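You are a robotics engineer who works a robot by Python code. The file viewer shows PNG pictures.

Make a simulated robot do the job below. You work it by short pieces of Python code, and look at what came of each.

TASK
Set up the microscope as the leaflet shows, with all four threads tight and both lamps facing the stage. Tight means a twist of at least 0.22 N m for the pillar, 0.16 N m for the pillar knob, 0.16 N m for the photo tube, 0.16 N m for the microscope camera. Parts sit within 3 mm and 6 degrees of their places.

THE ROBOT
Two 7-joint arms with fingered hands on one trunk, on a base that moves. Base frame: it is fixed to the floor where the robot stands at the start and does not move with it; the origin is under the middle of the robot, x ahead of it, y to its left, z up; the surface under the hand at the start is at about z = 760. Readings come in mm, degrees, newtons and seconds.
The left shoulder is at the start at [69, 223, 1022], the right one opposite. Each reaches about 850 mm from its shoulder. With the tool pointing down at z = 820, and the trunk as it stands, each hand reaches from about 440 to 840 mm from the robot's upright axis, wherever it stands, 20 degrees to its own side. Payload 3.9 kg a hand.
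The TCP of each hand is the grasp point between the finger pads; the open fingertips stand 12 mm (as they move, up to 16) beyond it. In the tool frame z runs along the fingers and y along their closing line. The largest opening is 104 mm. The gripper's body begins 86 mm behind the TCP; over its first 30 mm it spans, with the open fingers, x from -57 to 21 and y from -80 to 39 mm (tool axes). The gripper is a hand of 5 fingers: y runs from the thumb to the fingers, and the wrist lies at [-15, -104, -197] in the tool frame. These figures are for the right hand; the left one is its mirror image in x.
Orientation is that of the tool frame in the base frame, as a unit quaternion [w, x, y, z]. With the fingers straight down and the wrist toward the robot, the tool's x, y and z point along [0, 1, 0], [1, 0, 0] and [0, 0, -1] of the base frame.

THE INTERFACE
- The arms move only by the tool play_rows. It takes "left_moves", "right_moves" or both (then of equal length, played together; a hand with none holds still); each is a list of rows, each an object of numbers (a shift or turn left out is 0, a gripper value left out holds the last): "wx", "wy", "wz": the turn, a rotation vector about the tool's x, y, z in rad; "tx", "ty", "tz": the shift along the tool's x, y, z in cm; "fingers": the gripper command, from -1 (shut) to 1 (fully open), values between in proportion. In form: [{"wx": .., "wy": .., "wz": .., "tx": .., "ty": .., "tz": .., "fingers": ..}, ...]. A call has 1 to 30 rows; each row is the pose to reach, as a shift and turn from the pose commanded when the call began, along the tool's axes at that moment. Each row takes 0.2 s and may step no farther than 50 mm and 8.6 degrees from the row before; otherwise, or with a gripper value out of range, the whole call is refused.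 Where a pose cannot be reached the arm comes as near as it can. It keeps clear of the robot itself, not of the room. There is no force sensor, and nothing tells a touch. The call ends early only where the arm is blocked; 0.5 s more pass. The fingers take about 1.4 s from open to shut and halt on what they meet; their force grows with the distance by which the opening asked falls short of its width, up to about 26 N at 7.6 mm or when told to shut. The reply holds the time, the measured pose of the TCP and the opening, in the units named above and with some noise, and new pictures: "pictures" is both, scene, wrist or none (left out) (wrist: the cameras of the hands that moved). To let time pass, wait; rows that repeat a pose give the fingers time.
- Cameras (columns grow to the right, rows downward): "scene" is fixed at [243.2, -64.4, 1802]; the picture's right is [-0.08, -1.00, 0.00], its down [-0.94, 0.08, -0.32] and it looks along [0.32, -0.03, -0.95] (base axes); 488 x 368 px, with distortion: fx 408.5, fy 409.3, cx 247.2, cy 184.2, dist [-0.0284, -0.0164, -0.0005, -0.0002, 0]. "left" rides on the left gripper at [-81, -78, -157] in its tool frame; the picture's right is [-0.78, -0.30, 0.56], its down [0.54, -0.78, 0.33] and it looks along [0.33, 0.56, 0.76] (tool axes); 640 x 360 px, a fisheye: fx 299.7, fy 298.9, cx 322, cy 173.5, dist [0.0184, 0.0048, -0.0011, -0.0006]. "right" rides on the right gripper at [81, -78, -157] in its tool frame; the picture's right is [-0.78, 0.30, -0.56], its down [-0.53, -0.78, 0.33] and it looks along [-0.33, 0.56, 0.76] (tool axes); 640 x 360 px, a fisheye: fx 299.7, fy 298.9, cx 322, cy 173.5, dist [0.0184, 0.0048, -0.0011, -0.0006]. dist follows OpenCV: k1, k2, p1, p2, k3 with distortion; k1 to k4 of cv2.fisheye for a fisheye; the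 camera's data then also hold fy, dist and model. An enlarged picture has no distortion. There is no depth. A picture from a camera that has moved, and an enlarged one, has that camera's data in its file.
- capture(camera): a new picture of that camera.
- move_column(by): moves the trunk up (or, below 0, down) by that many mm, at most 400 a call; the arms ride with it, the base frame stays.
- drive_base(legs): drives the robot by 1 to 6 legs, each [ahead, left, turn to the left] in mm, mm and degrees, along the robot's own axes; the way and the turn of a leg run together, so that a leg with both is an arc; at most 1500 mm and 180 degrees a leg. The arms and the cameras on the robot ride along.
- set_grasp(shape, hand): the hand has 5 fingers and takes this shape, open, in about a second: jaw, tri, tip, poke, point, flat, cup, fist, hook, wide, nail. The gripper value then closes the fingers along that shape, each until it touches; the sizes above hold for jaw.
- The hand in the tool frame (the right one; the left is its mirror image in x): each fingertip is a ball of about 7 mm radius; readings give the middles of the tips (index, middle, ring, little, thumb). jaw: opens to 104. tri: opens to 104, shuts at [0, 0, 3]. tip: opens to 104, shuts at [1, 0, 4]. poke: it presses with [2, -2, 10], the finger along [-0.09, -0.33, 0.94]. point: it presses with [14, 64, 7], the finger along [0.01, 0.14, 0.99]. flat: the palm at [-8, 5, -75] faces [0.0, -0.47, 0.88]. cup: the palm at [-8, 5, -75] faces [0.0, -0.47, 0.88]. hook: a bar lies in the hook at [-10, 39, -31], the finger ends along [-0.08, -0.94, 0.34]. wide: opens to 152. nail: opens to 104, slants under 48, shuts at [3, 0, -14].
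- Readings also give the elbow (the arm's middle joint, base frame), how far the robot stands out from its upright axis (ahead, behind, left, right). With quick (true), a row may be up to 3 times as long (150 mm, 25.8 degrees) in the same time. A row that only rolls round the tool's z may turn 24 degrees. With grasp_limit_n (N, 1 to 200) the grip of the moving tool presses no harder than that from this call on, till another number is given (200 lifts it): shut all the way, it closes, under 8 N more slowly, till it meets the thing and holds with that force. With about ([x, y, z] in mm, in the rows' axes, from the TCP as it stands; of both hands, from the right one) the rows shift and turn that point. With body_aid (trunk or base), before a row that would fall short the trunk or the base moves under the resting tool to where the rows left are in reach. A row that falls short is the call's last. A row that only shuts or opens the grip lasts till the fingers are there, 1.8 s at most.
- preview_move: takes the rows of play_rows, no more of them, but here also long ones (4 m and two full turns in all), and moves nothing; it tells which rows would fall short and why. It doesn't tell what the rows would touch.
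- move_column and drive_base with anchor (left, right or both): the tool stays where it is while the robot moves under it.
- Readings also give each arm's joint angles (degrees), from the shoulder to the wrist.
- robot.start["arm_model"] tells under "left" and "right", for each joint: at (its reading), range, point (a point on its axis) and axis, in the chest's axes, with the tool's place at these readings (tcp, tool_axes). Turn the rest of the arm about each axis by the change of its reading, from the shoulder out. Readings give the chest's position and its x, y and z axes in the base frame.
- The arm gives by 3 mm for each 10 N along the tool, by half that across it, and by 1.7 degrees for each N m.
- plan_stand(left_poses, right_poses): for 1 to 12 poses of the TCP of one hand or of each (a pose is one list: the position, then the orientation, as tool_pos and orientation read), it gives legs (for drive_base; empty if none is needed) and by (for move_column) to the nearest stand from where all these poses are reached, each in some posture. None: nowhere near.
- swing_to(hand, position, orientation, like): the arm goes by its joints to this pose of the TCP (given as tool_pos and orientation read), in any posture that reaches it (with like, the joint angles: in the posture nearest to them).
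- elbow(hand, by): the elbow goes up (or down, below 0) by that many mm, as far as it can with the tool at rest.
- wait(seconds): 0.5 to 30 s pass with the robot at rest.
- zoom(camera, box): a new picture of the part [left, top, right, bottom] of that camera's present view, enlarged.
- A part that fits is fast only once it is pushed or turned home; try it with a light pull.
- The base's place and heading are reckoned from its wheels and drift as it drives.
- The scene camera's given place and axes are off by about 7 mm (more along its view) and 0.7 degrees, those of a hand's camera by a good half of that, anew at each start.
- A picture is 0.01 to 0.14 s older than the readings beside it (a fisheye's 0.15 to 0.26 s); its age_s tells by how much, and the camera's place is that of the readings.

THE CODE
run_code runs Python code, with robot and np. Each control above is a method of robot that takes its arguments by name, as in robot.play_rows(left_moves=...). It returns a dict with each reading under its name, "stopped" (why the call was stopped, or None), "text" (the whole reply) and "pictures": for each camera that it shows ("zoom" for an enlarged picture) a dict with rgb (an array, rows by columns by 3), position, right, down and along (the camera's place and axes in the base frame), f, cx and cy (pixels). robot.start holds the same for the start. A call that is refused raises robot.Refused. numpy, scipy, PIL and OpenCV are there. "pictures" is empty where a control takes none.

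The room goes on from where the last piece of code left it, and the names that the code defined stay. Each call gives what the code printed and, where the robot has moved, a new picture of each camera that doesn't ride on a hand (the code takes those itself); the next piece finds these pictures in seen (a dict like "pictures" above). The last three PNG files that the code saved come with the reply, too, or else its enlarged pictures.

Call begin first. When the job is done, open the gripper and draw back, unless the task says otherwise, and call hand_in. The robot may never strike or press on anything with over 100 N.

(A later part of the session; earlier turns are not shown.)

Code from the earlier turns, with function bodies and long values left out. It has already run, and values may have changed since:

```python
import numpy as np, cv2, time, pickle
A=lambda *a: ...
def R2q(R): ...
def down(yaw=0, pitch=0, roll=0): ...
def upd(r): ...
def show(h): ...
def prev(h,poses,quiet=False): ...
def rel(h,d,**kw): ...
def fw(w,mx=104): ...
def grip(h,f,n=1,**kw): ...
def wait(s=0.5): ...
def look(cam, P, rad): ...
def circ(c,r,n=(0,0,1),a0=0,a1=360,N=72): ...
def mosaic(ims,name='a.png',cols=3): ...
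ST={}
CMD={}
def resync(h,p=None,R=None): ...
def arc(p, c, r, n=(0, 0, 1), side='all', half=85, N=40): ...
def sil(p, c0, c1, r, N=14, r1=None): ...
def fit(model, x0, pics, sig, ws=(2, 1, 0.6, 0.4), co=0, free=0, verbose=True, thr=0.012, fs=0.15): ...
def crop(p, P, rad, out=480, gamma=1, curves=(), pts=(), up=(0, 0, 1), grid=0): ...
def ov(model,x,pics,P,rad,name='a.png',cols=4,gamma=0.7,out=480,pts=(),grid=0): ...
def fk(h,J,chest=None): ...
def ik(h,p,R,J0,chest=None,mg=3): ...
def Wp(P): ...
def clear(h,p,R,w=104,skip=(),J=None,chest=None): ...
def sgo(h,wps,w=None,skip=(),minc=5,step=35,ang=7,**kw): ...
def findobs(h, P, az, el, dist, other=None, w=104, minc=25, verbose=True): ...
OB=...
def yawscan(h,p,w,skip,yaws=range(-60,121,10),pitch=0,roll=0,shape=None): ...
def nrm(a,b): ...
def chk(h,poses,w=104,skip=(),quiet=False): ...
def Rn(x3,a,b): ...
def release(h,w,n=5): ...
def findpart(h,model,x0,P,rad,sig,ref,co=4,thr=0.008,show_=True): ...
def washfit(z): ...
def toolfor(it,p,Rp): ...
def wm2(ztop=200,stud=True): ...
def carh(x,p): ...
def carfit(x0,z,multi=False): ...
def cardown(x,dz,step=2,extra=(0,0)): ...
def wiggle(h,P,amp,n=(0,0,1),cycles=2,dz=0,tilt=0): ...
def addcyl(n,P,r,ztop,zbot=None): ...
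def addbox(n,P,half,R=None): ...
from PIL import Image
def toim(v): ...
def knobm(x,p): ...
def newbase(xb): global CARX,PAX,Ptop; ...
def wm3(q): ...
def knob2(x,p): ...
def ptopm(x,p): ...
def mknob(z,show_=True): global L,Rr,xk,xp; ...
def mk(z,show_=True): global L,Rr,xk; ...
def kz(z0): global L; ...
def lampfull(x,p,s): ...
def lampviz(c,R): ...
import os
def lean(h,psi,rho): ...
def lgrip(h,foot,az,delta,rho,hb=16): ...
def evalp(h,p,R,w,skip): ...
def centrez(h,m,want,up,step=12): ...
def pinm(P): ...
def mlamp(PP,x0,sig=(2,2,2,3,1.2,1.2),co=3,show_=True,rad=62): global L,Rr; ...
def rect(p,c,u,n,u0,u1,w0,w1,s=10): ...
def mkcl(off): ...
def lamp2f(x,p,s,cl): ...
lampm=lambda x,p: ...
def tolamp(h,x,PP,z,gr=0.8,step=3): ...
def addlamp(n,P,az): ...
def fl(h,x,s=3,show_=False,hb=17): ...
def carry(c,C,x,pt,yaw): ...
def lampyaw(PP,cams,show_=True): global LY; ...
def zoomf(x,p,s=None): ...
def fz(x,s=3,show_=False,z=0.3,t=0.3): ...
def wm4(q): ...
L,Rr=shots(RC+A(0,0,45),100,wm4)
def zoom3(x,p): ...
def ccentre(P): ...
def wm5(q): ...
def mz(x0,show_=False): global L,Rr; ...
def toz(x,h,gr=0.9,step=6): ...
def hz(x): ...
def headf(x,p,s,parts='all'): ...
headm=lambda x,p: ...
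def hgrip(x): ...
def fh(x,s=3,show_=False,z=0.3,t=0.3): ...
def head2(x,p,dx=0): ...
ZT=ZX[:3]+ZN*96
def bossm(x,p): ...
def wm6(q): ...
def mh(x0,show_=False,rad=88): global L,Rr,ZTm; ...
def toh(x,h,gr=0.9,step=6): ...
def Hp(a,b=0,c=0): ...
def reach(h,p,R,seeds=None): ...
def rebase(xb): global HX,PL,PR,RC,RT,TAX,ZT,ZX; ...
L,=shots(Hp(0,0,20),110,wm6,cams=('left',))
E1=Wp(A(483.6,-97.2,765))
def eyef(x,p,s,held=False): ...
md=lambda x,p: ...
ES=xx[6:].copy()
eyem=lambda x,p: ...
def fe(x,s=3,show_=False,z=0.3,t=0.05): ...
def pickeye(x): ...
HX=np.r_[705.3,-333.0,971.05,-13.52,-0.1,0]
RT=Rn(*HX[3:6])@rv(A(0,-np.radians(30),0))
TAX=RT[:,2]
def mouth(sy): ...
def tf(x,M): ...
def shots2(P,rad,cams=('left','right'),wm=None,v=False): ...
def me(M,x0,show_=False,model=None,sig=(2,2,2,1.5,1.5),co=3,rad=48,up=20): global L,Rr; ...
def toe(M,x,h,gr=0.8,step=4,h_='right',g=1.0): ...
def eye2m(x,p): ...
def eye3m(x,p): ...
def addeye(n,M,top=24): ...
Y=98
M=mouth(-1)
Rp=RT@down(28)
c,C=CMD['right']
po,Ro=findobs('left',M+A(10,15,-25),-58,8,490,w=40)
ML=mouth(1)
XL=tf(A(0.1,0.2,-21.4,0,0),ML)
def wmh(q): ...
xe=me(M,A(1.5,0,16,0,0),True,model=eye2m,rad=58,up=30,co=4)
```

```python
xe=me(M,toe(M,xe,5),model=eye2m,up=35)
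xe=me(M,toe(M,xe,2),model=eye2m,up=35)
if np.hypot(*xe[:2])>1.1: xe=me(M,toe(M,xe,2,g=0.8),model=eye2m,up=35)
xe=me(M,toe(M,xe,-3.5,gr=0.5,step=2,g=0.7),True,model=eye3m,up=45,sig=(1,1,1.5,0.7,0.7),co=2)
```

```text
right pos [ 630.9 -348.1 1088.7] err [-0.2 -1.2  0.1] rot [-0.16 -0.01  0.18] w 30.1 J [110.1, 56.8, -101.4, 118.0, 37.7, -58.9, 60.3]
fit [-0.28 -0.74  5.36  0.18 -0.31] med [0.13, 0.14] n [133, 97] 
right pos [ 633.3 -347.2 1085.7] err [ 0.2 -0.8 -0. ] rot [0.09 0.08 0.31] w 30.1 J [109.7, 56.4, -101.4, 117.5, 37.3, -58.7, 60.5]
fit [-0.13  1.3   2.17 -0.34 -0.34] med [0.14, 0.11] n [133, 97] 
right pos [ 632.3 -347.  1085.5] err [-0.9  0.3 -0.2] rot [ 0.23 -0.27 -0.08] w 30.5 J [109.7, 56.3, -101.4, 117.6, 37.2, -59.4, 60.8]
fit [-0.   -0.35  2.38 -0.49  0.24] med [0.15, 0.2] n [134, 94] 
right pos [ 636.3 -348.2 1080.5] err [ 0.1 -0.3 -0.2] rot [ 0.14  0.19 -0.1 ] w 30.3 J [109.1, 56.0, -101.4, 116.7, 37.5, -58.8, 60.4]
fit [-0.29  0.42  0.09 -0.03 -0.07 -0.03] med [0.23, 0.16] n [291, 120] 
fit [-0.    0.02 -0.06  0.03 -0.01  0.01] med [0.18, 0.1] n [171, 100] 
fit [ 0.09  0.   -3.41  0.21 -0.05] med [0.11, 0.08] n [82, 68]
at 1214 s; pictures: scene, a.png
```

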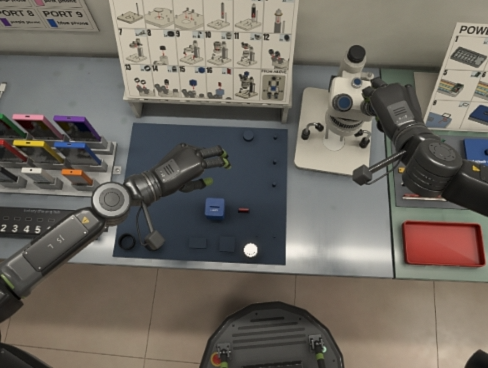

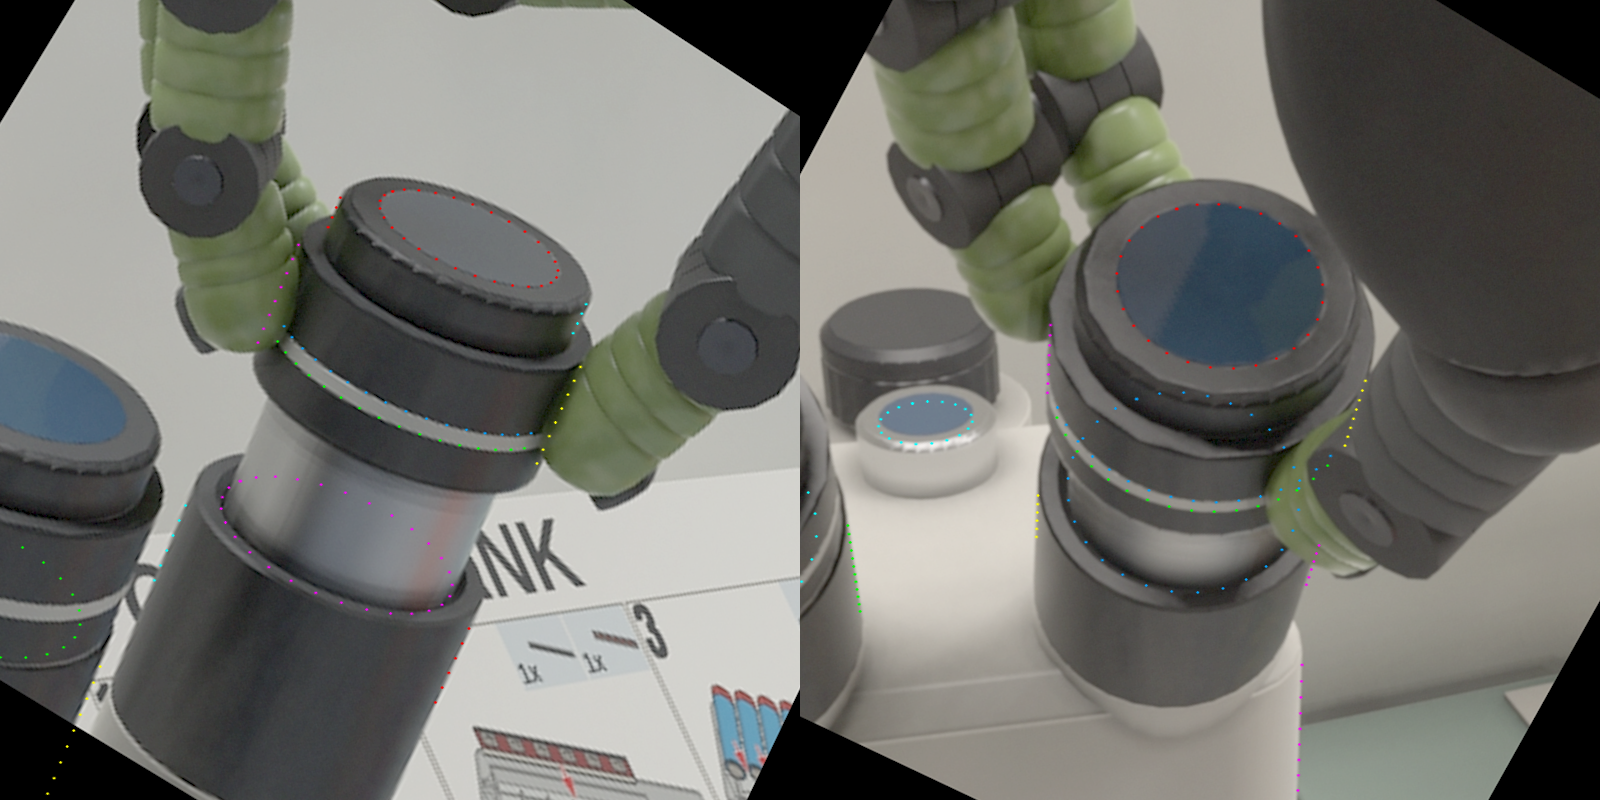

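```python
kw=dict(model=eye3m,up=50,sig=(0.7,0.7,1.5,0.5,0.5),co=2)
xe=me(M,toe(M,xe,-12,gr=0.3,step=3,g=0.3),**kw)
if xe[2]<-10:
    xe=me(M,toe(M,xe,-20,gr=0.3,step=3,g=0.3),**kw)
    rel('right',TAX*(-24.5-xe[2]),step=2)
    xe=me(M,A(0,0,-21.5,0,0),**kw)
    rel('right',TAX*1.8,step=2)
    release('right',50,n=4)
    xe=me(M,xe,True,**kw)
```

```text
right pos [ 640.8 -349.4 1073.7] err [ 0.5 -0.5  0.4] rot [ 0.2   0.26 -0.18] w 30.3 J [108.1, 55.9, -101.6, 115.8, 36.4, -58.0, 60.7]
fit [  0.55  -0.18 -11.98   0.21  -0.08] med [0.14, 0.11] n [83, 68] 
right pos [ 643.6 -349.2 1066. ] err [-0.5  0.5 -0.2] rot [ 0.2   0.3  -0.08] w 30.1 J [106.9, 55.6, -101.7, 115.1, 35.2, -57.2, 61.1]
fit [  0.28   0.38 -20.69  -0.03   0.23] med [0.11, 0.08] n [83, 67] 
right pos [ 644.9 -347.8 1066.1] err [-1.1  2.3  3.2] rot [ 0.15  0.06 -0.07] w 28.4 J [106.5, 55.4, -101.7, 114.7, 34.6, -56.9, 61.4]
fit [  0.27   0.19 -21.08  -0.13   0.16] med [0.13, 0.06] n [82, 67] 
right pos [ 644.9 -347.9 1066.2] err [-0.2  2.   1.7] rot [ 0.14  0.22 -0.09] w 28.4 J [106.6, 55.5, -101.6, 114.8, 34.8, -57.0, 61.3]
right width 49.1
fit [ 0.1  -0.15 -0.01 -0.01 -0.06 -0.02] med [0.22, 0.16] n [286, 108] 
fit [ 0.47 -0.08 -0.26 -0.03 -0.01  0.01] med [0.16, 0.09] n [155, 101] 
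fit [ -0.2    0.08 -21.11  -0.36   0.22] med [0.11, 0.09] n [84, 78]
at 1221 s; pictures: scene, a.png
```

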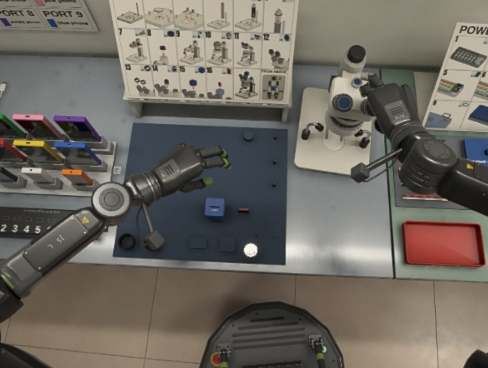

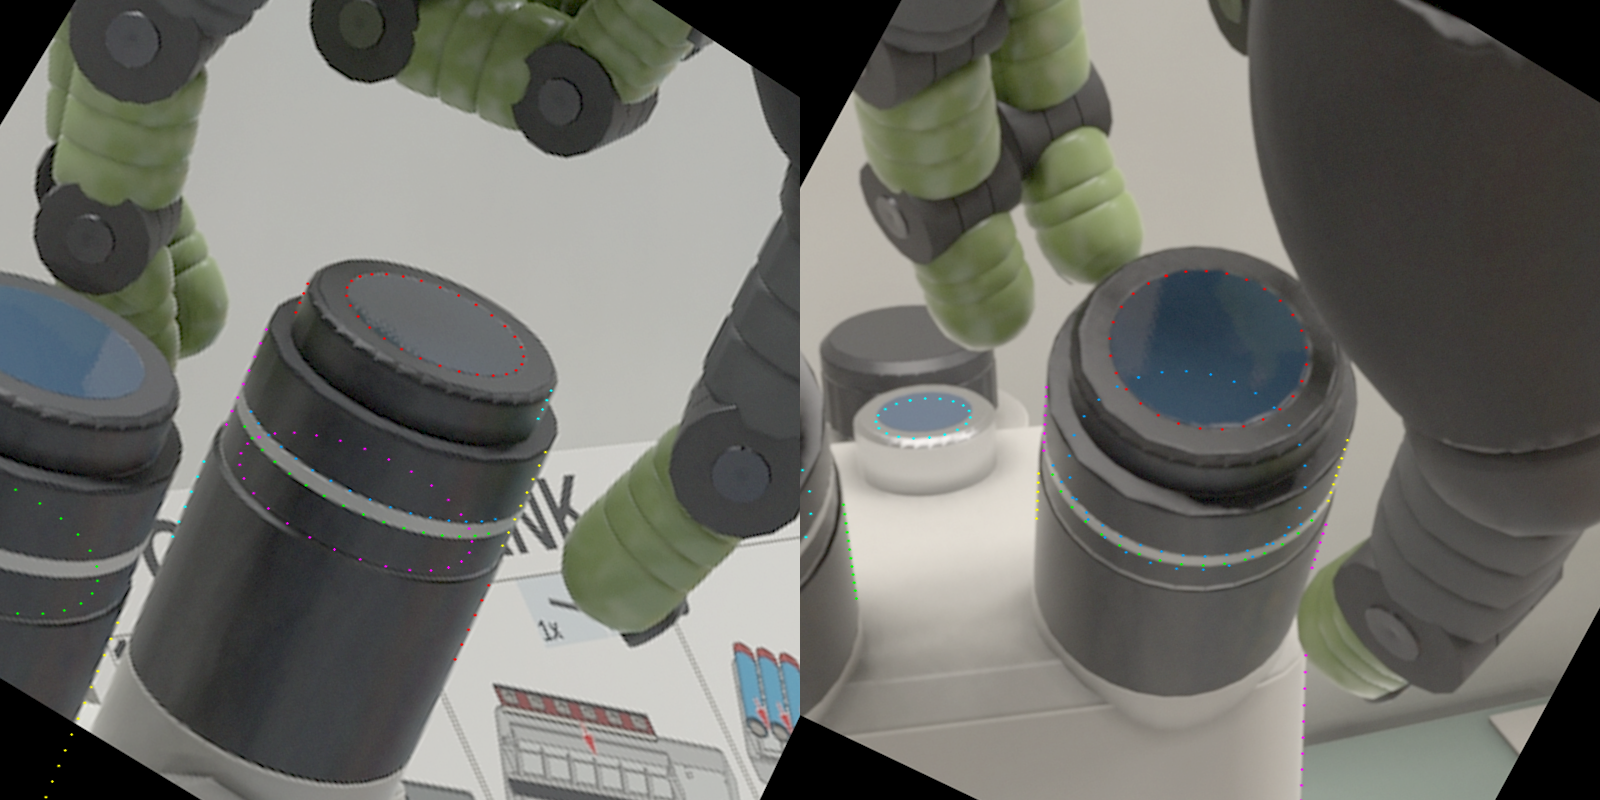

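```python
rel('right',TAX*60,step=15)
addeye('eyeR',M); XR=tf(A(0,0.1,-21.1,0,0),M); XL=tf(A(0.1,0.2,-21.15,0,0),ML)
C1=Wp(A(468,228,765)); C2=Wp(A(457,161,765))
for nm,E in (('C1',C1),('C2',C2)): print(nm,E,[(y,reach('right',E+A(0,0,12),down(y),[A(80,0,-90,60,60,-50,0),A(70,-10,-70,50,40,-60,30)]),reach('right',E+A(0,0,100),down(y),[A(80,0,-90,60,60,-50,0),A(70,-10,-70,50,40,-60,30)])) for y in range(0,121,15)])
for nm,E in (('cup1',C1),('cup2',C2)): yawscan('right',E+A(0,0,13),56,(nm,'mat','table'),yaws=range(0,121,15),shape='tri')
Cn=(C1+C2)/2+A(0,0,6)
po,Ro=findobs('left',Cn,-25,32,330,w=40)
sgo('left',[(A(520,150,1000),CMD['left'][1]),(po,Ro)],w=40); wait(0.5)
CV=[look('left',C1+A(0,0,7),36),look('left',C2+A(0,0,7),36)]
mosaic([crop(p,P_+A(0,0,7),33,out=700,gamma=0.45) for p,P_ in zip(CV,(C1,C2))],cols=2)
```

```text
right pos [ 615.9 -342.5 1116.8] err [0.1 0.4 0.4] rot [ 0.29  0.24 -0.05] w 49.2 J [114.7, 56.7, -99.8, 119.6, 44.0, -62.7, 58.2]
C1 [466.9025 229.6981 765.    ] [(0, None, None), (15, None, None), (30, None, None), (45, None, None), (60, None, None), (75, None, None), (90, None, None), (105, None, None), (120, None, None)]
C2 [456.2258 162.6458 765.    ] [(0, None, None), (15, None, None), (30, None, None), (45, None, 3), (60, 3, 5), (75, 3, 5), (90, None, 4), (105, None, None), (120, None, None)]
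[(0, 32.9, 'hub'), (15, 22.1, 'hub'), (30, 13.1, 'hub'), (45, 6.6, 'hub'), (60, 2.8, 'hub'), (75, 1.0, 'hub'), (90, -1.4, 'hub'), (105, -0.5, 'hub'), (120, 3.6, 'hub')]
[(0, 34.9, 'cup1'), (15, 25.5, 'cup1'), (30, 15.4, 'cup1'), (45, 5.9, 'cup1'), (60, -0.2, 'cup1'), (75, -0.6, 'cup1'), (90, -0.7, 'cup1'), (105, 0.8, 'cup1'), (120, 7.8, 'cup1')]
obs [384. 309. 867.] ((79.5, 'hub', 10), 593, array([  89.,  109., -128.,  105.,   22.,   37.,   42.]), (110, 30)) 64
clearance (68.7, 'phones', 36, 9, 13) other arm 282
left pos [384.1 310.2 867.9] err [0.3 1.6 0.9] rot [-0.31 -0.16 -0.32] w 39.8 J [88.4, 109.1, -127.6, 104.8, 22.8, 37.8, 42.2]
at 1227 s; pictures: scene, a.png
```

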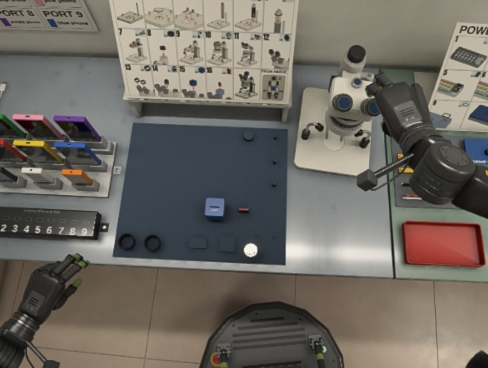

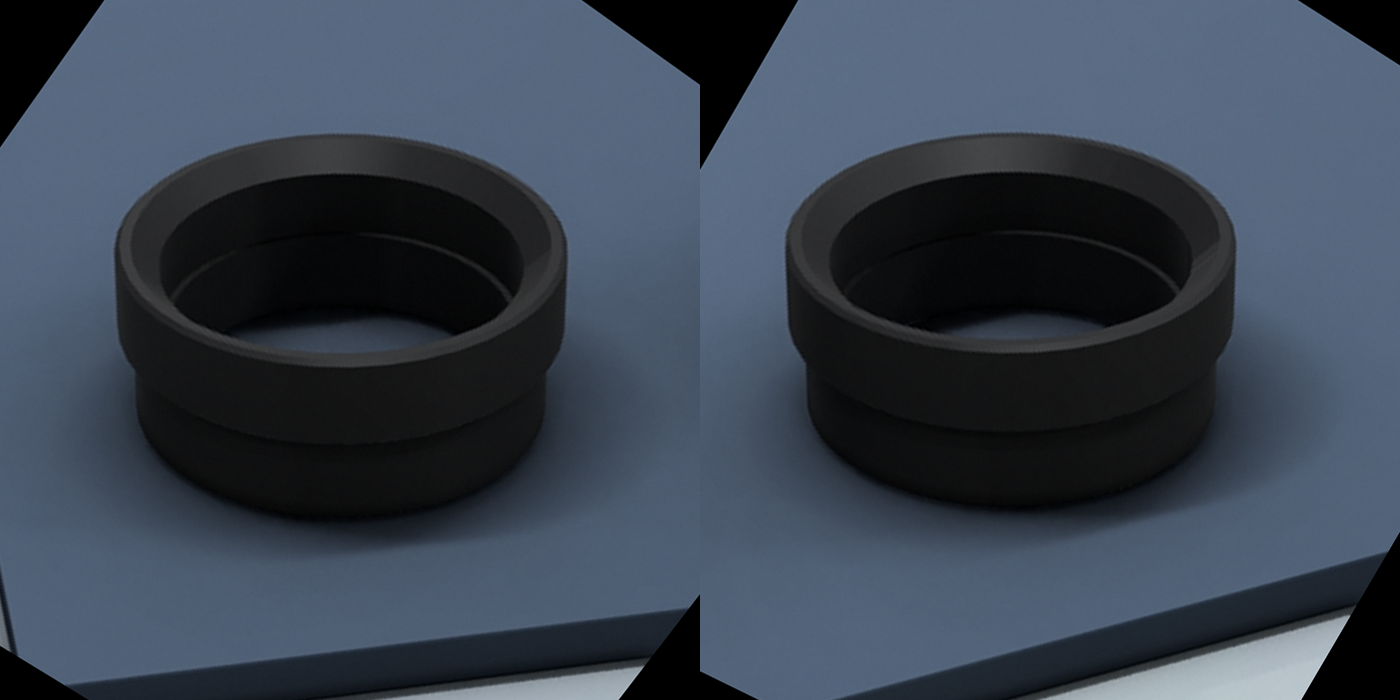

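```python
def cupf(x,p,s):
    n=nrm(x[3],x[4]); c=A(x[:3]); r0,z1,r1,z2,ri,zi=s
    cs=[arc(p,c+n*z2,r1-0.6,n,'far',75,24),arc(p,c+n*(z2-0.6),r1,n,'near',60,20),arc(p,c+n*z1,r1,n,'near',60,20),arc(p,c+n*zi,ri,n,'far',70,24),arc(p,c+n*0.7,r0,n,'near',70,24)]
    cs+=sil(p,c+n*(z1+1),c+n*(z2-1.5),r1,6)+sil(p,c+n*1.5,c+n*(z1-4),r0,4)
    return cs
CS=A(19.5,8.5,21,17,17,14.5)
for i,p in enumerate(CV): p['kk']=i
md=lambda x,p:cupf(np.r_[x[2*p['kk']:2*p['kk']+2],765,0,0],p,x[4:])
xx=fit(md,np.r_[C1[:2]+A(-2,1.5),C2[:2]+A(-1,4),CS],CV,np.r_[[3]*4,0.6,1.5,0.6,1.5,0.6,1.5],co=4,thr=0.004,ws=(2,1.4,1,.6,.4))
ims=[]
for p,P_ in zip(CV,(C1,C2)):
    ov(md,xx,[p],P_+A(0,0,7),33,out=700,gamma=0.45,name='t.png'); ims.append(np.array(Image.open('t.png')))
mosaic(ims,cols=2); os.remove('t.png')
LIML=np.array(robot.start['arm_model']['left']['range'])
def reachl(p,R):
    best=None
    for J0 in (A(60,10,-60,70,40,-70,20),A(80,20,-90,90,60,-50,30),A(50,-5,-50,60,0,-60,40)):
        J,ok=ik('left',p,R,J0)
        if ok: best=max(best or -9,int(np.minimum(J-LIML[:,0],LIML[:,1]-J).min()))
    return best
for sy in (1,-1): print(sy,[(y,reachl(mouth(sy)+TAX*33,RT@down(y)),reachl(mouth(sy)+TAX*70,RT@down(y)),clear('left',mouth(sy)+TAX*33,RT@down(y),54,('eyeL0','eyeL1','tubeL0') if sy>0 else ('eyeR0','eyeR1','tubeR0'))[:2]) for y in range(-75,16,15)])
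for nm,E in (('cup1',C1),('cup2',C2)): yawscan('left',E+A(0,0,16),56,(nm,'mat','table'),yaws=range(-45,31,15),shape='tri'); print([(y,reachl(E+A(0,0,16),down(y))) for y in range(-45,31,15)])
```

```text
fit [467.42 230.4  459.26 165.06  19.46  10.24  20.91  18.92  17.05  16.2 ] med [0.04, 0.04] n [130, 132] 
1 [(-75, 25, 27, (-0.6, 'eyeR1')), (-60, 28, 30, (2.8, 'eyeR1')), (-45, 29, 30, (9.8, 'eyeR1')), (-30, 27, 29, (18.2, 'eyeR1')), (-15, 25, 26, (27.3, 'eyeR1')), (0, 21, 22, (28.3, 'tubeL1')), (15, 16, 17, (28.2, 'tubeL1'))]
-1 [(-75, 16, 18, (7.6, 'eyeL1')), (-60, 19, 20, (14.1, 'eyeL1')), (-45, 19, 20, (22.0, 'eyeL1')), (-30, 18, 19, (28.1, 'tubeR1')), (-15, 15, 16, (28.2, 'tubeR1')), (0, 10, 11, (28.2, 'tubeR1')), (15, 5, 6, (27.3, 'eyeL1'))]
[(-45, 17.8, 'cup2'), (-30, 24.3, 'hub'), (-15, 19.5, 'hub'), (0, 16.2, 'hub'), (15, 14.9, 'hub'), (30, 11.6, 'hub')]
[(-45, 43), (-30, 37), (-15, 32), (0, 28), (15, 25), (30, 24)]
[(-45, 26.6, 'cup1'), (-30, 35.8, 'cup1'), (-15, 37.5, 'cup1'), (0, 34.7, 'cup1'), (15, 25.5, 'cup1'), (30, 15.9, 'cup1')]
[(-45, 33), (-30, 28), (-15, 24), (0, 21), (15, 19), (30, 20)]
at 1227 s; pictures: a.png
```

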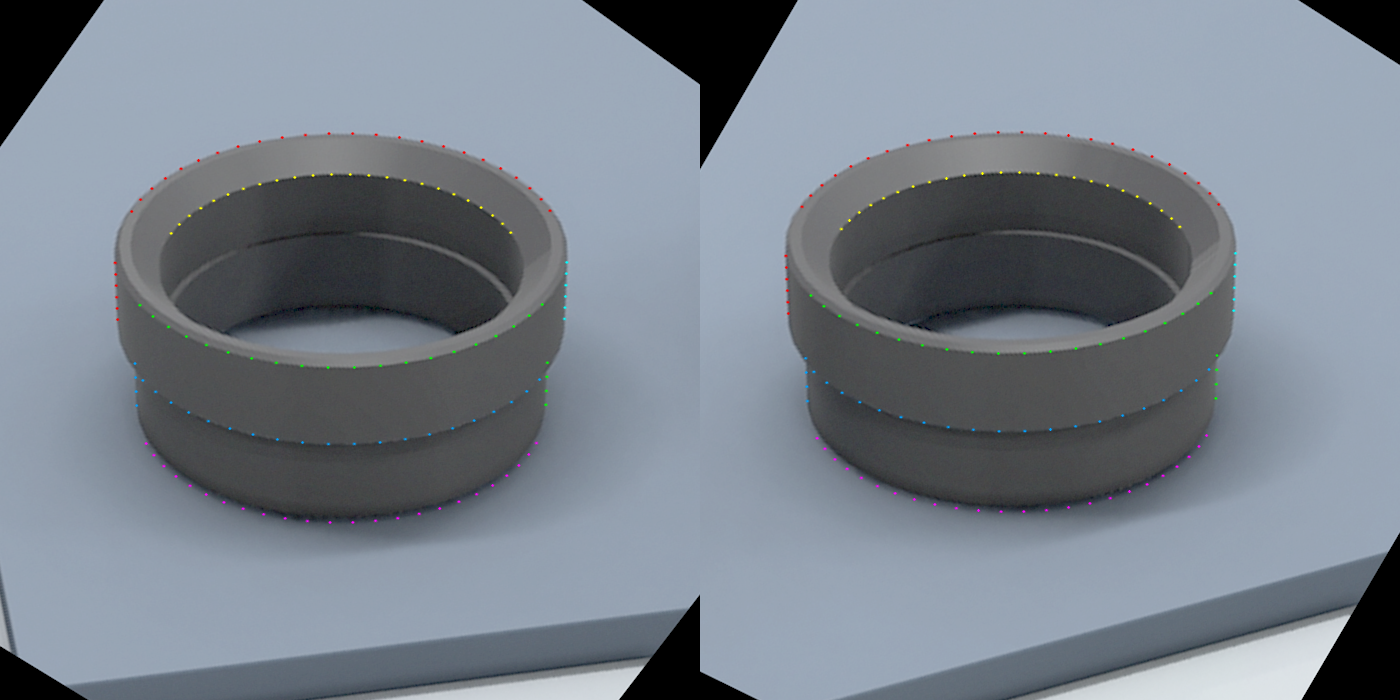

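```python
CS=xx[4:].copy(); C1=np.r_[xx[:2],765]; C2=np.r_[xx[2:4],765]
def cupm(x,p):
    n=nrm(x[3],x[4]); c=A(x[:3]); r0,z1,r1,z2,ri,zi=CS
    cs=[arc(p,c+n*z2,r1-0.6,n,'far',75,24),arc(p,c+n*(z2-0.6),r1,n,'near',60,20),arc(p,c+n*z1,r1,n,'near',60,20),arc(p,c+n*zi,ri,n,'far',70,24),arc(p,c+n*1.2,r0-0.1,n,'near',70,24)]
    return cs+sil(p,c+n*(z1+1),c+n*(z2-1.5),r1,6)+sil(p,c+n*2,c+n*(z1-3),r0,4)
MR_=mouth(-1)
pr,Rr_=findobs('right',MR_+A(10,0,-5),42,8,370,w=50)
sgo('right',[(A(560,-440,1130),CMD['right'][1]),(pr,Rr_)],w=50)
WC=A(0,0.7,3.5)
def fc(x,s=3,show_=False,z=0.3,t=0.05): return findpart('left',cupm,x,x[:3]+A(0,0,10),42,[s,s,z,t,t],(0,0,14),show_=show_,co=s+1,thr=0.004)
def pickcup(P,Y):
    grip('left',fw(56))
    sgo('left',[(P+A(0,0,150),down(Y))],w=56); resync('left',P+A(0,0,85),down(Y))
    x,m=fc(np.r_[P,0,0])
    centrez('left',m,WC,25,step=15); x,m=fc(x,z=1)
    centrez('left',m,WC,0,step=8); x,m=fc(x,z=1)
    if np.abs(m-WC).max()>0.9: centrez('left',m,WC,0,step=4); x,m=fc(x,z=1)
    return fc(x,z=1,show_=True)
sgo('left',[(A(440,260,930),down(-20,15))],w=40)
x,m=pickcup(C2,-20)
```

```text
obs [ 560. -544. 1019.] ((157.7, 'head', 0), 807, array([ 37.,  85., -39.,  87., 158., -44., -77.]), (50, -90)) 43
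clearance (39.0, 'eyeR1', 0, 0, 10) other arm 615
right pos [ 560.7 -544.9 1019.4] err [ 0.6 -0.9  0.3] rot [-0.08 -0.02 -0.17] w 49.5 J [18.6, 53.2, 16.7, 88.0, 106.5, -70.1, -49.2]
clearance (57.8, 'phones', 11, 3, 4) other arm 754
left pos [439.4 261.  927.6] err [-0.6  1.  -2.4] rot [-0.12 -0.24  0.04] w 39.8 J [15.4, 112.5, -45.4, 124.1, 4.3, -0.8, 89.2]
left width 54.4 tips [[-8.9, 34.5, 4.1], [7.9, 34.5, 4.9], [24.9, -6.6, -55.8], [36.3, -7.3, -62.0], [0.1, -36.1, 3.7]]
clearance (69.7, 'phones', 36, 0, 3) other arm 638
left pos [457.7 168.1 914.2] err [-1.6  3.  -0.8] rot [-0.28 -0.2   0.21] w 54.3 J [-27.1, 133.6, -4.0, 128.1, 22.8, -13.2, 97.9]
left pos [460.5 164.8 850.1] err [ 1.2 -0.3  0.1] rot [-0.09 -0.07  0.05] w 54.3 J [-43.9, 127.1, 4.8, 124.2, 11.2, -20.0, 102.1]
fit [459.42 163.04 765.     0.     0.  ] med [0.07] n [128] 
in tool [-0.4 -0.3 70.5] tips [[-8.9, 34.5, 4.1], [7.9, 34.5, 4.9], [0.1, -36.1, 3.7]]
left pos [458.8 165.  807.2] err [ 0.6 -0.  -0.8] rot [-0.09 -0.07  0.05] w 54.3 J [-54.9, 124.3, 11.0, 121.1, 4.5, -22.7, 104.2]
fit [457.8  164.34 764.75   0.     0.  ] med [0.07] n [127] 
in tool [ 0.1  1.7 28.3] tips [[-8.9, 34.5, 4.1], [7.9, 34.5, 4.9], [0.1, -36.1, 3.7]]
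left pos [458.5 163.8 783.1] err [-0.6 -1.  -0.1] rot [-0.09 -0.07  0.05] w 54.3 J [-62.4, 123.1, 16.0, 118.4, 1.7, -23.8, 104.6]
fit [460.25 163.66 764.57   0.     0.  ] med [0.06] n [124] 
in tool [0.3 1.2 4.5] tips [[-8.9, 34.5, 4.1], [7.9, 34.5, 4.9], [0.1, -36.1, 3.7]]
left pos [459.2 164.9 781.9] err [-0.4 -0.  -0.2] rot [-0.09 -0.07  0.05] w 54.3 J [-62.8, 123.1, 16.2, 118.1, 1.6, -23.7, 104.7]
fit [460.87 164.22 764.69   0.     0.  ] med [0.05] n [123] 
in tool [-0.1  0.6  3.4] tips [[-8.9, 34.5, 4.1], [7.9, 34.5, 4.9], [0.1, -36.1, 3.7]]
fit [460.93 164.16 764.72   0.01   0.  ] med [0.05] n [123] 
in tool [-0.1  0.5  3.5] tips [[-8.9, 34.5, 4.1], [7.9, 34.5, 4.9], [0.1, -36.1, 3.7]]
at 1244 s; pictures: scene, a.png
```

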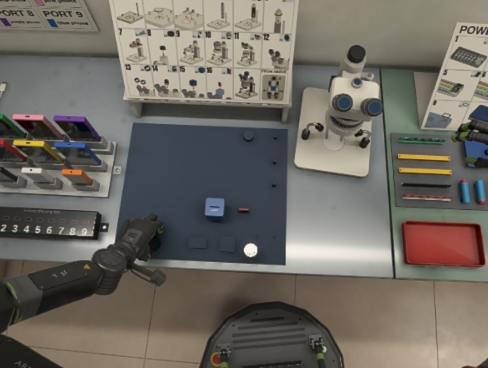

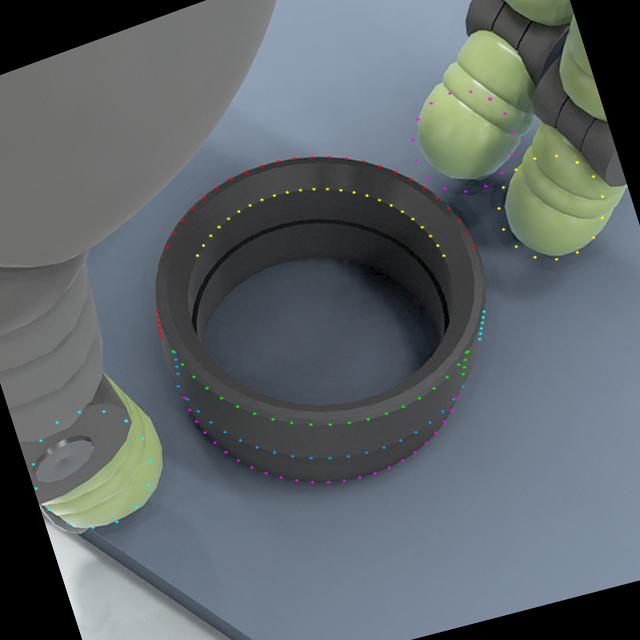

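```python
def liftcup(x):
    grip('left',fw(48),grasp_limit_n=10); grip('left',-1,n=2,grasp_limit_n=10)
    rel('left',A(0,0,25),step=6)
    return fc(x+A(0,0,25,0,0),s=2,z=1.5,t=1.5,show_=True)
x,m=liftcup(x); del OB['cup2']
print(ST['r']['left_elbow'])
M=MR_; Rp=RT@down(-40); c,C=CMD['left']
wps=[(c+A(0,0,100),C),(A(520,50,1020),down(-40)),(A(560,-180,1140),Rp),(M+TAX*(18.3+17.5+45),Rp)]
print(prev('left',wps)); chk('left',wps,w=40)
```

```text
left width 48.5 tips [[-9.0, 31.3, 3.8], [7.8, 30.9, 4.2], [24.9, -6.6, -55.8], [35.8, -8.8, -62.1], [0.4, -31.7, 3.1]]
left width 35.8 tips [[-9.0, 24.5, 3.7], [9.0, 23.8, 4.6], [24.2, -7.9, -60.3], [35.2, -7.5, -66.3], [0.6, -26.8, 2.4]]
left pos [458.9 162.9 807.5] err [-0.7 -2.   0.4] rot [-0.09 -0.07  0.05] w 35.2 J [-55.3, 124.0, 11.7, 121.0, 5.3, -22.8, 103.2]
fit [458.75 165.09 789.91   0.07   0.35] med [0.04] n [117] 
in tool [-0.  -0.2  3.3] tips [[-9.2, 23.8, 4.8], [9.0, 23.8, 4.6], [0.6, -26.8, 2.4]]
[251.0, 359.1, 1247.2]
PREVIEW: left hand would fall short: row 3, 4 (row 3: joint 1, 2 at its end (1 is at the shoulder); short by 34.0 mm and 4.0 degrees; another posture of the arm reaches the last pose; with body_aid the robot looks for a place from which the rows are in reach)
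left fingertips at the last pose, as now bent (base frame): [[621.0, -367.0, 1126.0], [635.0, -357.0, 1132.0], [598.0, -317.0, 1187.0], [604.0, -308.0, 1195.0], [603.0, -323.0, 1111.0]]
False
clearance (36.7, 'eyeR1', 40, 3, 4) other arm 160
at 1248 s; pictures: scene, a.png
```

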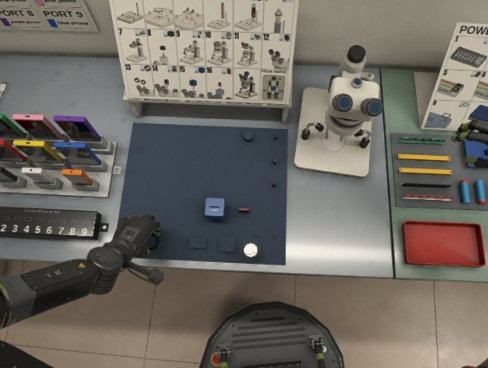

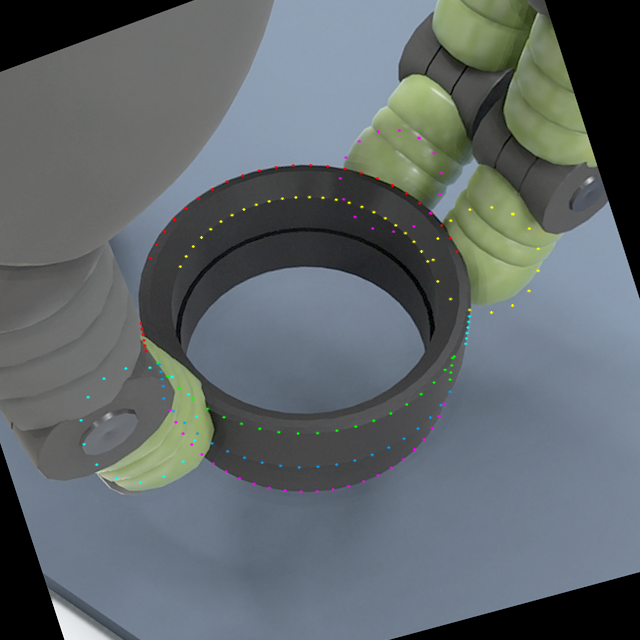

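```python
sgo('left',[(c+A(0,0,110),C),(A(520,100,1060),down(-35))],w=40)
def swingchk(h,p,R,seed,w=40):
    J0=A(ST['r'][h+'_joint angles']); J1,ok=ik(h,p,R,A(seed)); print('J0',J0,'J1',J1.round(),ok)
    out=[]
    for t in np.linspace(0,1,9):
        J=J0+(J1-J0)*t; f=fk(h,J); out.append((f[0].round(),round(clear(h,f[0],f[1],w,(),J=J)[0]),np.degrees(np.arccos(-f[1][2,2])).round()))
    for o in out: print(o)
    return J1
J1=swingchk('left',A(540,0,1090),down(-40),(90,50,-85,115,70,-60,20))
```

```text
clearance (58.6, 'mat', 0, 0, 9) other arm 574
left pos [ 522.    99.6 1061.5] err [ 2.  -0.4  1.5] rot [-0.31  0.1  -0.08] w 35.4 J [-30.9, 125.0, 36.3, 113.1, 111.5, -40.0, 7.5]
J0 [-30.9 125.   36.3 113.1 111.5 -40.    7.5] J1 [101.  48. -78. 107.  88. -71.  21.] True
code199:7: RuntimeWarning: invalid value encountered in arccos
  J=J0+(J1-J0)*t; f=fk(h,J); out.append((f[0].round(),round(clear(h,f[0],f[1],w,(),J=J)[0]),np.degrees(np.arccos(-f[1][2,2])).round()))
(array([ 519.,  100., 1063.]), 224, np.float64(nan))
(array([ 513.,  189., 1083.]), 182, np.float64(3.0))
(array([ 499.,  242., 1081.]), 160, np.float64(8.0))
(array([ 494.,  253., 1063.]), 140, np.float64(14.0))
(array([ 502.,  227., 1046.]), 133, np.float64(20.0))
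(array([ 518.,  173., 1041.]), 158, np.float64(22.0))
(array([ 532.,  106., 1050.]), 205, np.float64(20.0))
(array([ 538.,   44., 1068.]), 244, np.float64(13.0))
(array([ 540.,    0., 1090.]), 251, np.float64(nan))
at 1252 s; pictures: scene
```

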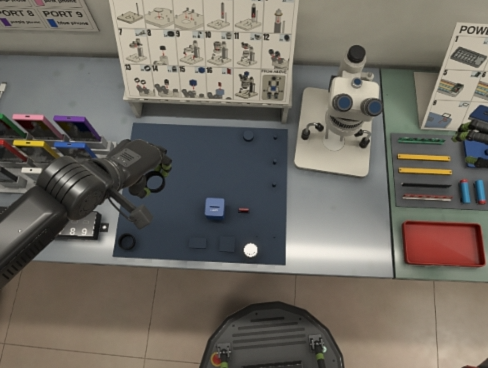

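```python
def swing(h,p,R,J):
    r=upd(robot.swing_to(hand=h,position=[float(x) for x in p],orientation=R2q(R),like=[float(j) for j in J])); CMD[h]=(A(p),R.copy()); show(h)
swing('left',A(540,0,1090),down(-40),J1)
sgo('left',[(A(560,-180,1140),Rp),(M+TAX*(18.3+17.5+45),Rp)],w=40)
resync('left',M+TAX*(18.3+17.5+22),Rp)
def wmh(q):
    cs=headm(HX,q); cs=[c for i,c in enumerate(cs) if i not in (0,3)]
    return cs+sum([f(q) for f in EXTRA.values()],[])+(head2(HX,q,0.3)[-3:] if q['cam']=='left' else [])+(bossm(ZT,q) if q['o'][2]<1130 else [])
EXTRA={'eL':lambda q:eye3m(XL,q),'eR':lambda q:eye3m(XR,q)}
def mc(M,x0,show_=False,sig=(2,2,2,1.5,1.5),co=3,rad=45):
    global L,Rr
    Cn=M+TAX*(x0[2]/2+16)
    L,Rr=shots2(Cn,rad+4,v=show_)
    x=fit(lambda x,p:cupm(tf(x,M),p),x0,[L,Rr],sig,co=co,thr=0.004,verbose=True)
    if show_: ov(lambda x,p:cupm(tf(x,M),p)+eye3m(XL,p)+eye3m(XR,p),x,[L,Rr],Cn,rad,out=800,gamma=0.5)
    return x
xc=mc(M,A(0,0,40,0,0),True,co=4,rad=50)
```

```text
Traceback (most recent call last):
  File "code200", line 4, in <module>
    swing('left',A(540,0,1090),down(-40),J1)
    ~~~~~^^^^^^^^^^^^^^^^^^^^^^^^^^^^^^^^^^^
  File "code200", line 3, in swing
    r=upd(robot.swing_to(hand=h,position=[float(x) for x in p],orientation=R2q(R),like=[float(j) for j in J])); CMD[h]=(A(p),R.copy()); show(h)
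          ~~~~~~~~~~~~~~^^^^^^^^^^^^^^^^^^^^^^^^^^^^^^^^^^^^^^^^^^^^^^^^^^^^^^^^^^^^^^^^^^^^^^^^^^^^^^^^^^^^^
Refused: it found no way there; nothing moved
at 1252 s; pictures: scene
```

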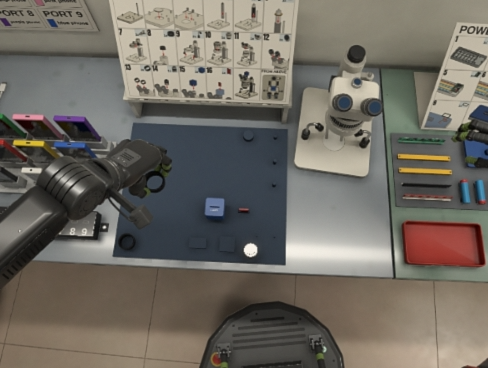

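```python
print(ST['r']['left_elbow'])
r=upd(robot.elbow(hand='left',by=-120)); show('left'); print(ST['r']['left_elbow'],r['stopped'])
print(prev('left',[(A(560,-180,1140),Rp),(M+TAX*(18.3+17.5+45),Rp)]))
```

```text
[205.6, 350.1, 1321.2]
left pos [ 521.8   99.9 1061.3] err [ 1.8 -0.1  1.3] rot [0.15 0.21 0.03] w 35.4 J [-61.5, 114.8, 77.4, 113.1, 95.7, -59.9, 13.7]
[226.0, 377.7, 1223.7] None
PREVIEW: left hand would fall short: row 1, 2 (row 1: joint 1, 2 at its end (1 is at the shoulder); short by 33.0 mm and 4.0 degrees; another posture of the arm reaches the last pose; with body_aid the robot looks for a place from which the rows are in reach)
left fingertips at the last pose, as now bent (base frame): [[621.0, -367.0, 1126.0], [634.0, -356.0, 1132.0], [598.0, -317.0, 1187.0], [604.0, -308.0, 1195.0], [603.0, -323.0, 1111.0]]
False
at 1253 s; pictures: scene
```

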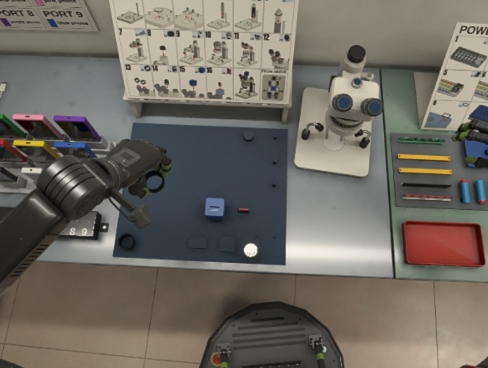

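```python
r=upd(robot.elbow(hand='left',by=90))
sgo('left',[(A(520,300,1100),down(-45))],w=40)
J1=swingchk('left',A(540,280,1110),down(-55),(80,75,-70,95,90,-70,0))
```

```text
clearance (163.7, 'phones', 40, 3, 6) other arm 607
left pos [ 521.   298.5 1099.8] err [ 1.  -1.5 -0.2] rot [0.06 0.15 0.18] w 35.1 J [-32.2, 107.9, 43.7, 84.3, 127.5, -70.0, -41.0]
J0 [-32.2 107.9  43.7  84.3 127.5 -70.  -41. ] J1 [ 92.  67. -61.  76. 109. -91. -42.] True
(array([ 518.,  299., 1102.]), 171, np.float64(nan))
(array([ 492.,  349., 1106.]), 176, np.float64(1.0))
(array([ 470.,  381., 1098.]), 170, np.float64(3.0))
(array([ 460.,  392., 1081.]), 157, np.float64(6.0))
(array([ 464.,  385., 1066.]), 141, np.float64(9.0))
(array([ 479.,  365., 1057.]), 130, np.float64(10.0))
(array([ 500.,  336., 1061.]), 132, np.float64(9.0))
(array([ 522.,  306., 1079.]), 147, np.float64(6.0))
(array([ 540.,  280., 1110.]), 180, np.float64(nan))
at 1257 s; pictures: scene
```

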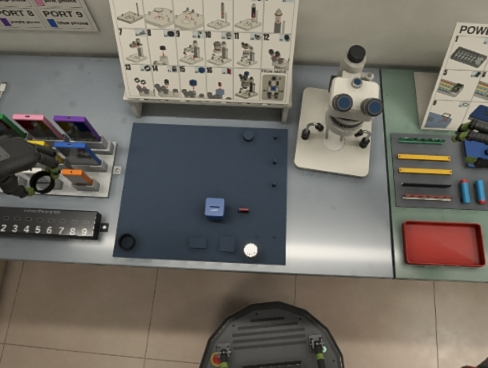

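```python
swing('left',A(540,280,1110),down(-55),J1)
print(prev('left',[(A(560,0,1110),down(-50)),(A(560,-180,1140),Rp),(M+TAX*(18.3+17.5+45),Rp)]))
```

```text
Traceback (most recent call last):
  File "code203", line 2, in <module>
    swing('left',A(540,280,1110),down(-55),J1)
    ~~~~~^^^^^^^^^^^^^^^^^^^^^^^^^^^^^^^^^^^^^
  File "code200", line 3, in swing
    r=upd(robot.swing_to(hand=h,position=[float(x) for x in p],orientation=R2q(R),like=[float(j) for j in J])); CMD[h]=(A(p),R.copy()); show(h)
          ~~~~~~~~~~~~~~^^^^^^^^^^^^^^^^^^^^^^^^^^^^^^^^^^^^^^^^^^^^^^^^^^^^^^^^^^^^^^^^^^^^^^^^^^^^^^^^^^^^^
Refused: it found no way there; nothing moved
at 1257 s; pictures: scene
```

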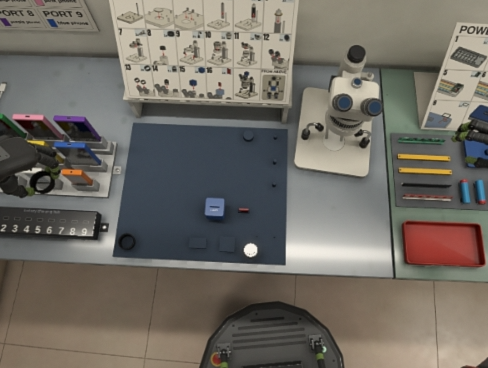

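```python
def swingsteps(h,J1,n):
    J0=A(ST['r'][h+'_joint angles'])
    for t in np.linspace(0,1,n+1)[1:]:
        J=J0+(J1-J0)*t; f=fk(h,J)
        try: swing(h,f[0],f[1],J)
        except robot.Refused as e: print('refused at',t,J.round(),e); return False
    return True
ok=swingsteps('left',J1,6)
```

```text
left pos [ 483.8  362.  1105.5] err [0.2 0.  0.9] rot [-0.19 -0.11 -0.07] w 35.1 J [-11.9, 99.7, 27.8, 83.5, 123.2, -74.3, -40.6]
left pos [ 460.7  391.6 1090.9] err [-1.7 -0.2  0.3] rot [-0.08  0.34 -0.05] w 35.1 J [9.5, 93.2, 10.2, 81.4, 120.1, -78.6, -40.8]
left pos [ 463.7  387.5 1069. ] err [-0.3  0.8  0.2] rot [0.35 0.05 0.41] w 35.1 J [19.1, 90.1, 0.0, 80.7, 121.0, -78.6, -42.1]
left pos [ 486.1  357.1 1058.2] err [-0.  -0.5  1.1] rot [-0.15  0.03  0.15] w 35.1 J [48.1, 80.9, -23.4, 79.0, 115.3, -84.0, -41.5]
left pos [ 517.1  318.3 1070.9] err [ 1.3  1.2 -0.3] rot [0.09 0.12 0.07] w 35.1 J [69.6, 73.9, -40.8, 77.8, 111.4, -88.1, -41.2]
left pos [ 541.9  279.4 1108.9] err [-0.2 -1.3 -0.2] rot [ 0.34  0.07 -0.09] w 35.1 J [88.3, 66.6, -55.9, 76.4, 107.1, -92.3, -41.3]
at 1266 s; pictures: scene
```

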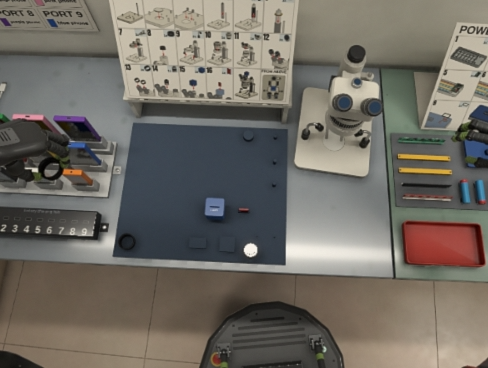

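```python
sgo('left',[(A(560,0,1110),down(-50)),(A(560,-180,1140),Rp),(M+TAX*(18.3+17.5+45),Rp)],w=40)
resync('left',M+TAX*(18.3+17.5+22),Rp)
def wmh(q):
    cs=headm(HX,q); cs=[c for i,c in enumerate(cs) if i not in (0,3)]
    return cs+sum([f(q) for f in EXTRA.values()],[])+(head2(HX,q,0.3)[-3:] if q['cam']=='left' else [])+(bossm(ZT,q) if q['o'][2]<1130 else [])
EXTRA={'eL':lambda q:eye3m(XL,q),'eR':lambda q:eye3m(XR,q)}
def mc(M,x0,show_=False,sig=(2,2,2,1.5,1.5),co=3,rad=45):
    global L,Rr
    Cn=M+TAX*(x0[2]/2+16)
    L,Rr=shots2(Cn,rad+4,v=show_)
    x=fit(lambda x,p:cupm(tf(x,M),p),x0,[L,Rr],sig,co=co,thr=0.004,verbose=True)
    if show_: ov(lambda x,p:cupm(tf(x,M),p)+eye3m(XL,p)+eye3m(XR,p),x,[L,Rr],Cn,rad,out=800,gamma=0.5)
    return x
xc=mc(M,A(0,0,40,0,0),True,co=4,rad=50)
```

```text
clearance (36.7, 'eyeR1', 40, 19, 20) other arm 160
left pos [ 615.9 -346.1 1122.7] err [ 1.5 -3.  -1. ] rot [ 0.06 -0.01 -0.  ] w 35.1 J [96.2, -2.3, -76.8, 78.8, 46.3, -57.3, 28.8]
left pos [ 625.8 -345.5 1103.2] err [ 0.2  0.3 -0.6] rot [ 0.06 -0.01 -0.  ] w 35.1 J [100.6, -1.4, -86.7, 77.4, 49.3, -49.6, 34.8]
fit [ 0.1  -0.02 -0.11 -0.01 -0.01 -0.01] med [0.1, 0.09] n [171, 155] 
fit [-0.53 -0.52  0.1  -0.04 -0.11  0.01] med [0.18, 0.14] n [284, 162] 
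fit [ 1.82  0.86 39.43  0.45 -0.19] med [0.07, 0.12] n [114, 123]
at 1273 s; pictures: scene, a.png
```

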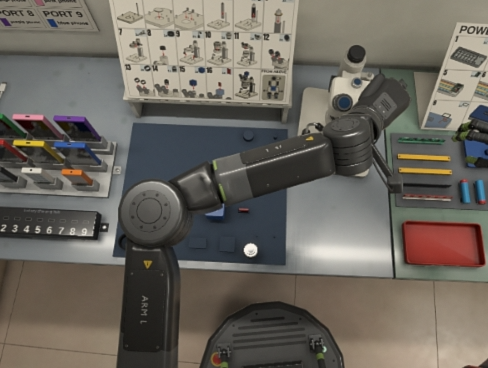

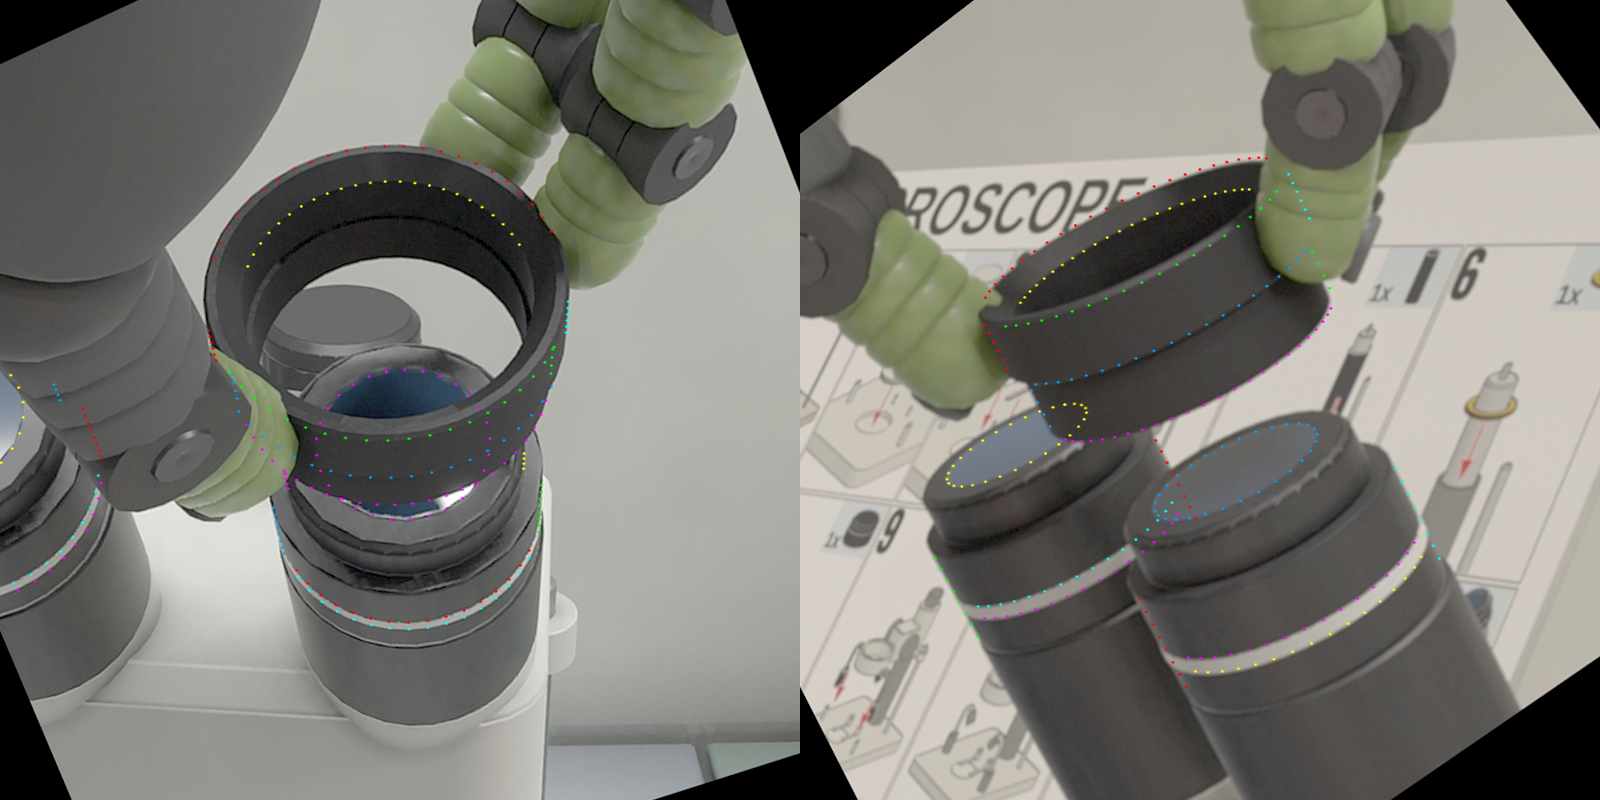

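```python
def fitcup(M,xc):
    xc=mc(M,toe(M,xc,29,h_='left'))
    xc=mc(M,toe(M,xc,26.3,h_='left',g=0.9))
    if np.hypot(*xc[:2])>0.9: xc=mc(M,toe(M,xc,26.3,h_='left',g=0.8))
    xc=mc(M,toe(M,xc,21.5,h_='left',g=0.7,gr=0.5,step=2),True,sig=(1,1,1.5,1,1),co=2)
    return xc
xc=fitcup(M,xc)
```

```text
left pos [ 628.3 -346.4 1095.2] err [-0.6  1.   1.4] rot [0.27 0.31 0.07] w 35.1 J [99.5, -1.7, -87.2, 76.8, 48.3, -48.9, 35.0]
fit [-0.24  0.43 29.63  0.46 -0.34] med [0.07, 0.14] n [109, 115] 
left pos [ 630.5 -347.3 1089.6] err [-0.   0.8 -1.4] rot [0.15 0.1  0.17] w 35.1 J [98.9, -1.5, -87.3, 77.0, 46.8, -48.4, 35.7]
fit [-0.54  0.21 25.98 -0.07  0.03] med [0.07, 0.15] n [116, 112] 
left pos [ 632.5 -349.6 1086.5] err [-0.5 -0.8 -0.8] rot [0.1  0.08 0.26] w 35.1 J [98.4, -1.9, -87.5, 76.2, 46.5, -47.9, 35.6]
fit [-0.18  0.13  0.11 -0.01  0.01 -0.02] med [0.12, 0.1] n [185, 137] 
fit [ 0.04 -0.08  0.05 -0.02 -0.06 -0.01] med [0.21, 0.16] n [235, 123] 
fit [-0.29 -0.01 20.92 -1.33 -1.29] med [0.09, 0.16] n [112, 117]
at 1277 s; pictures: scene, a.png
```

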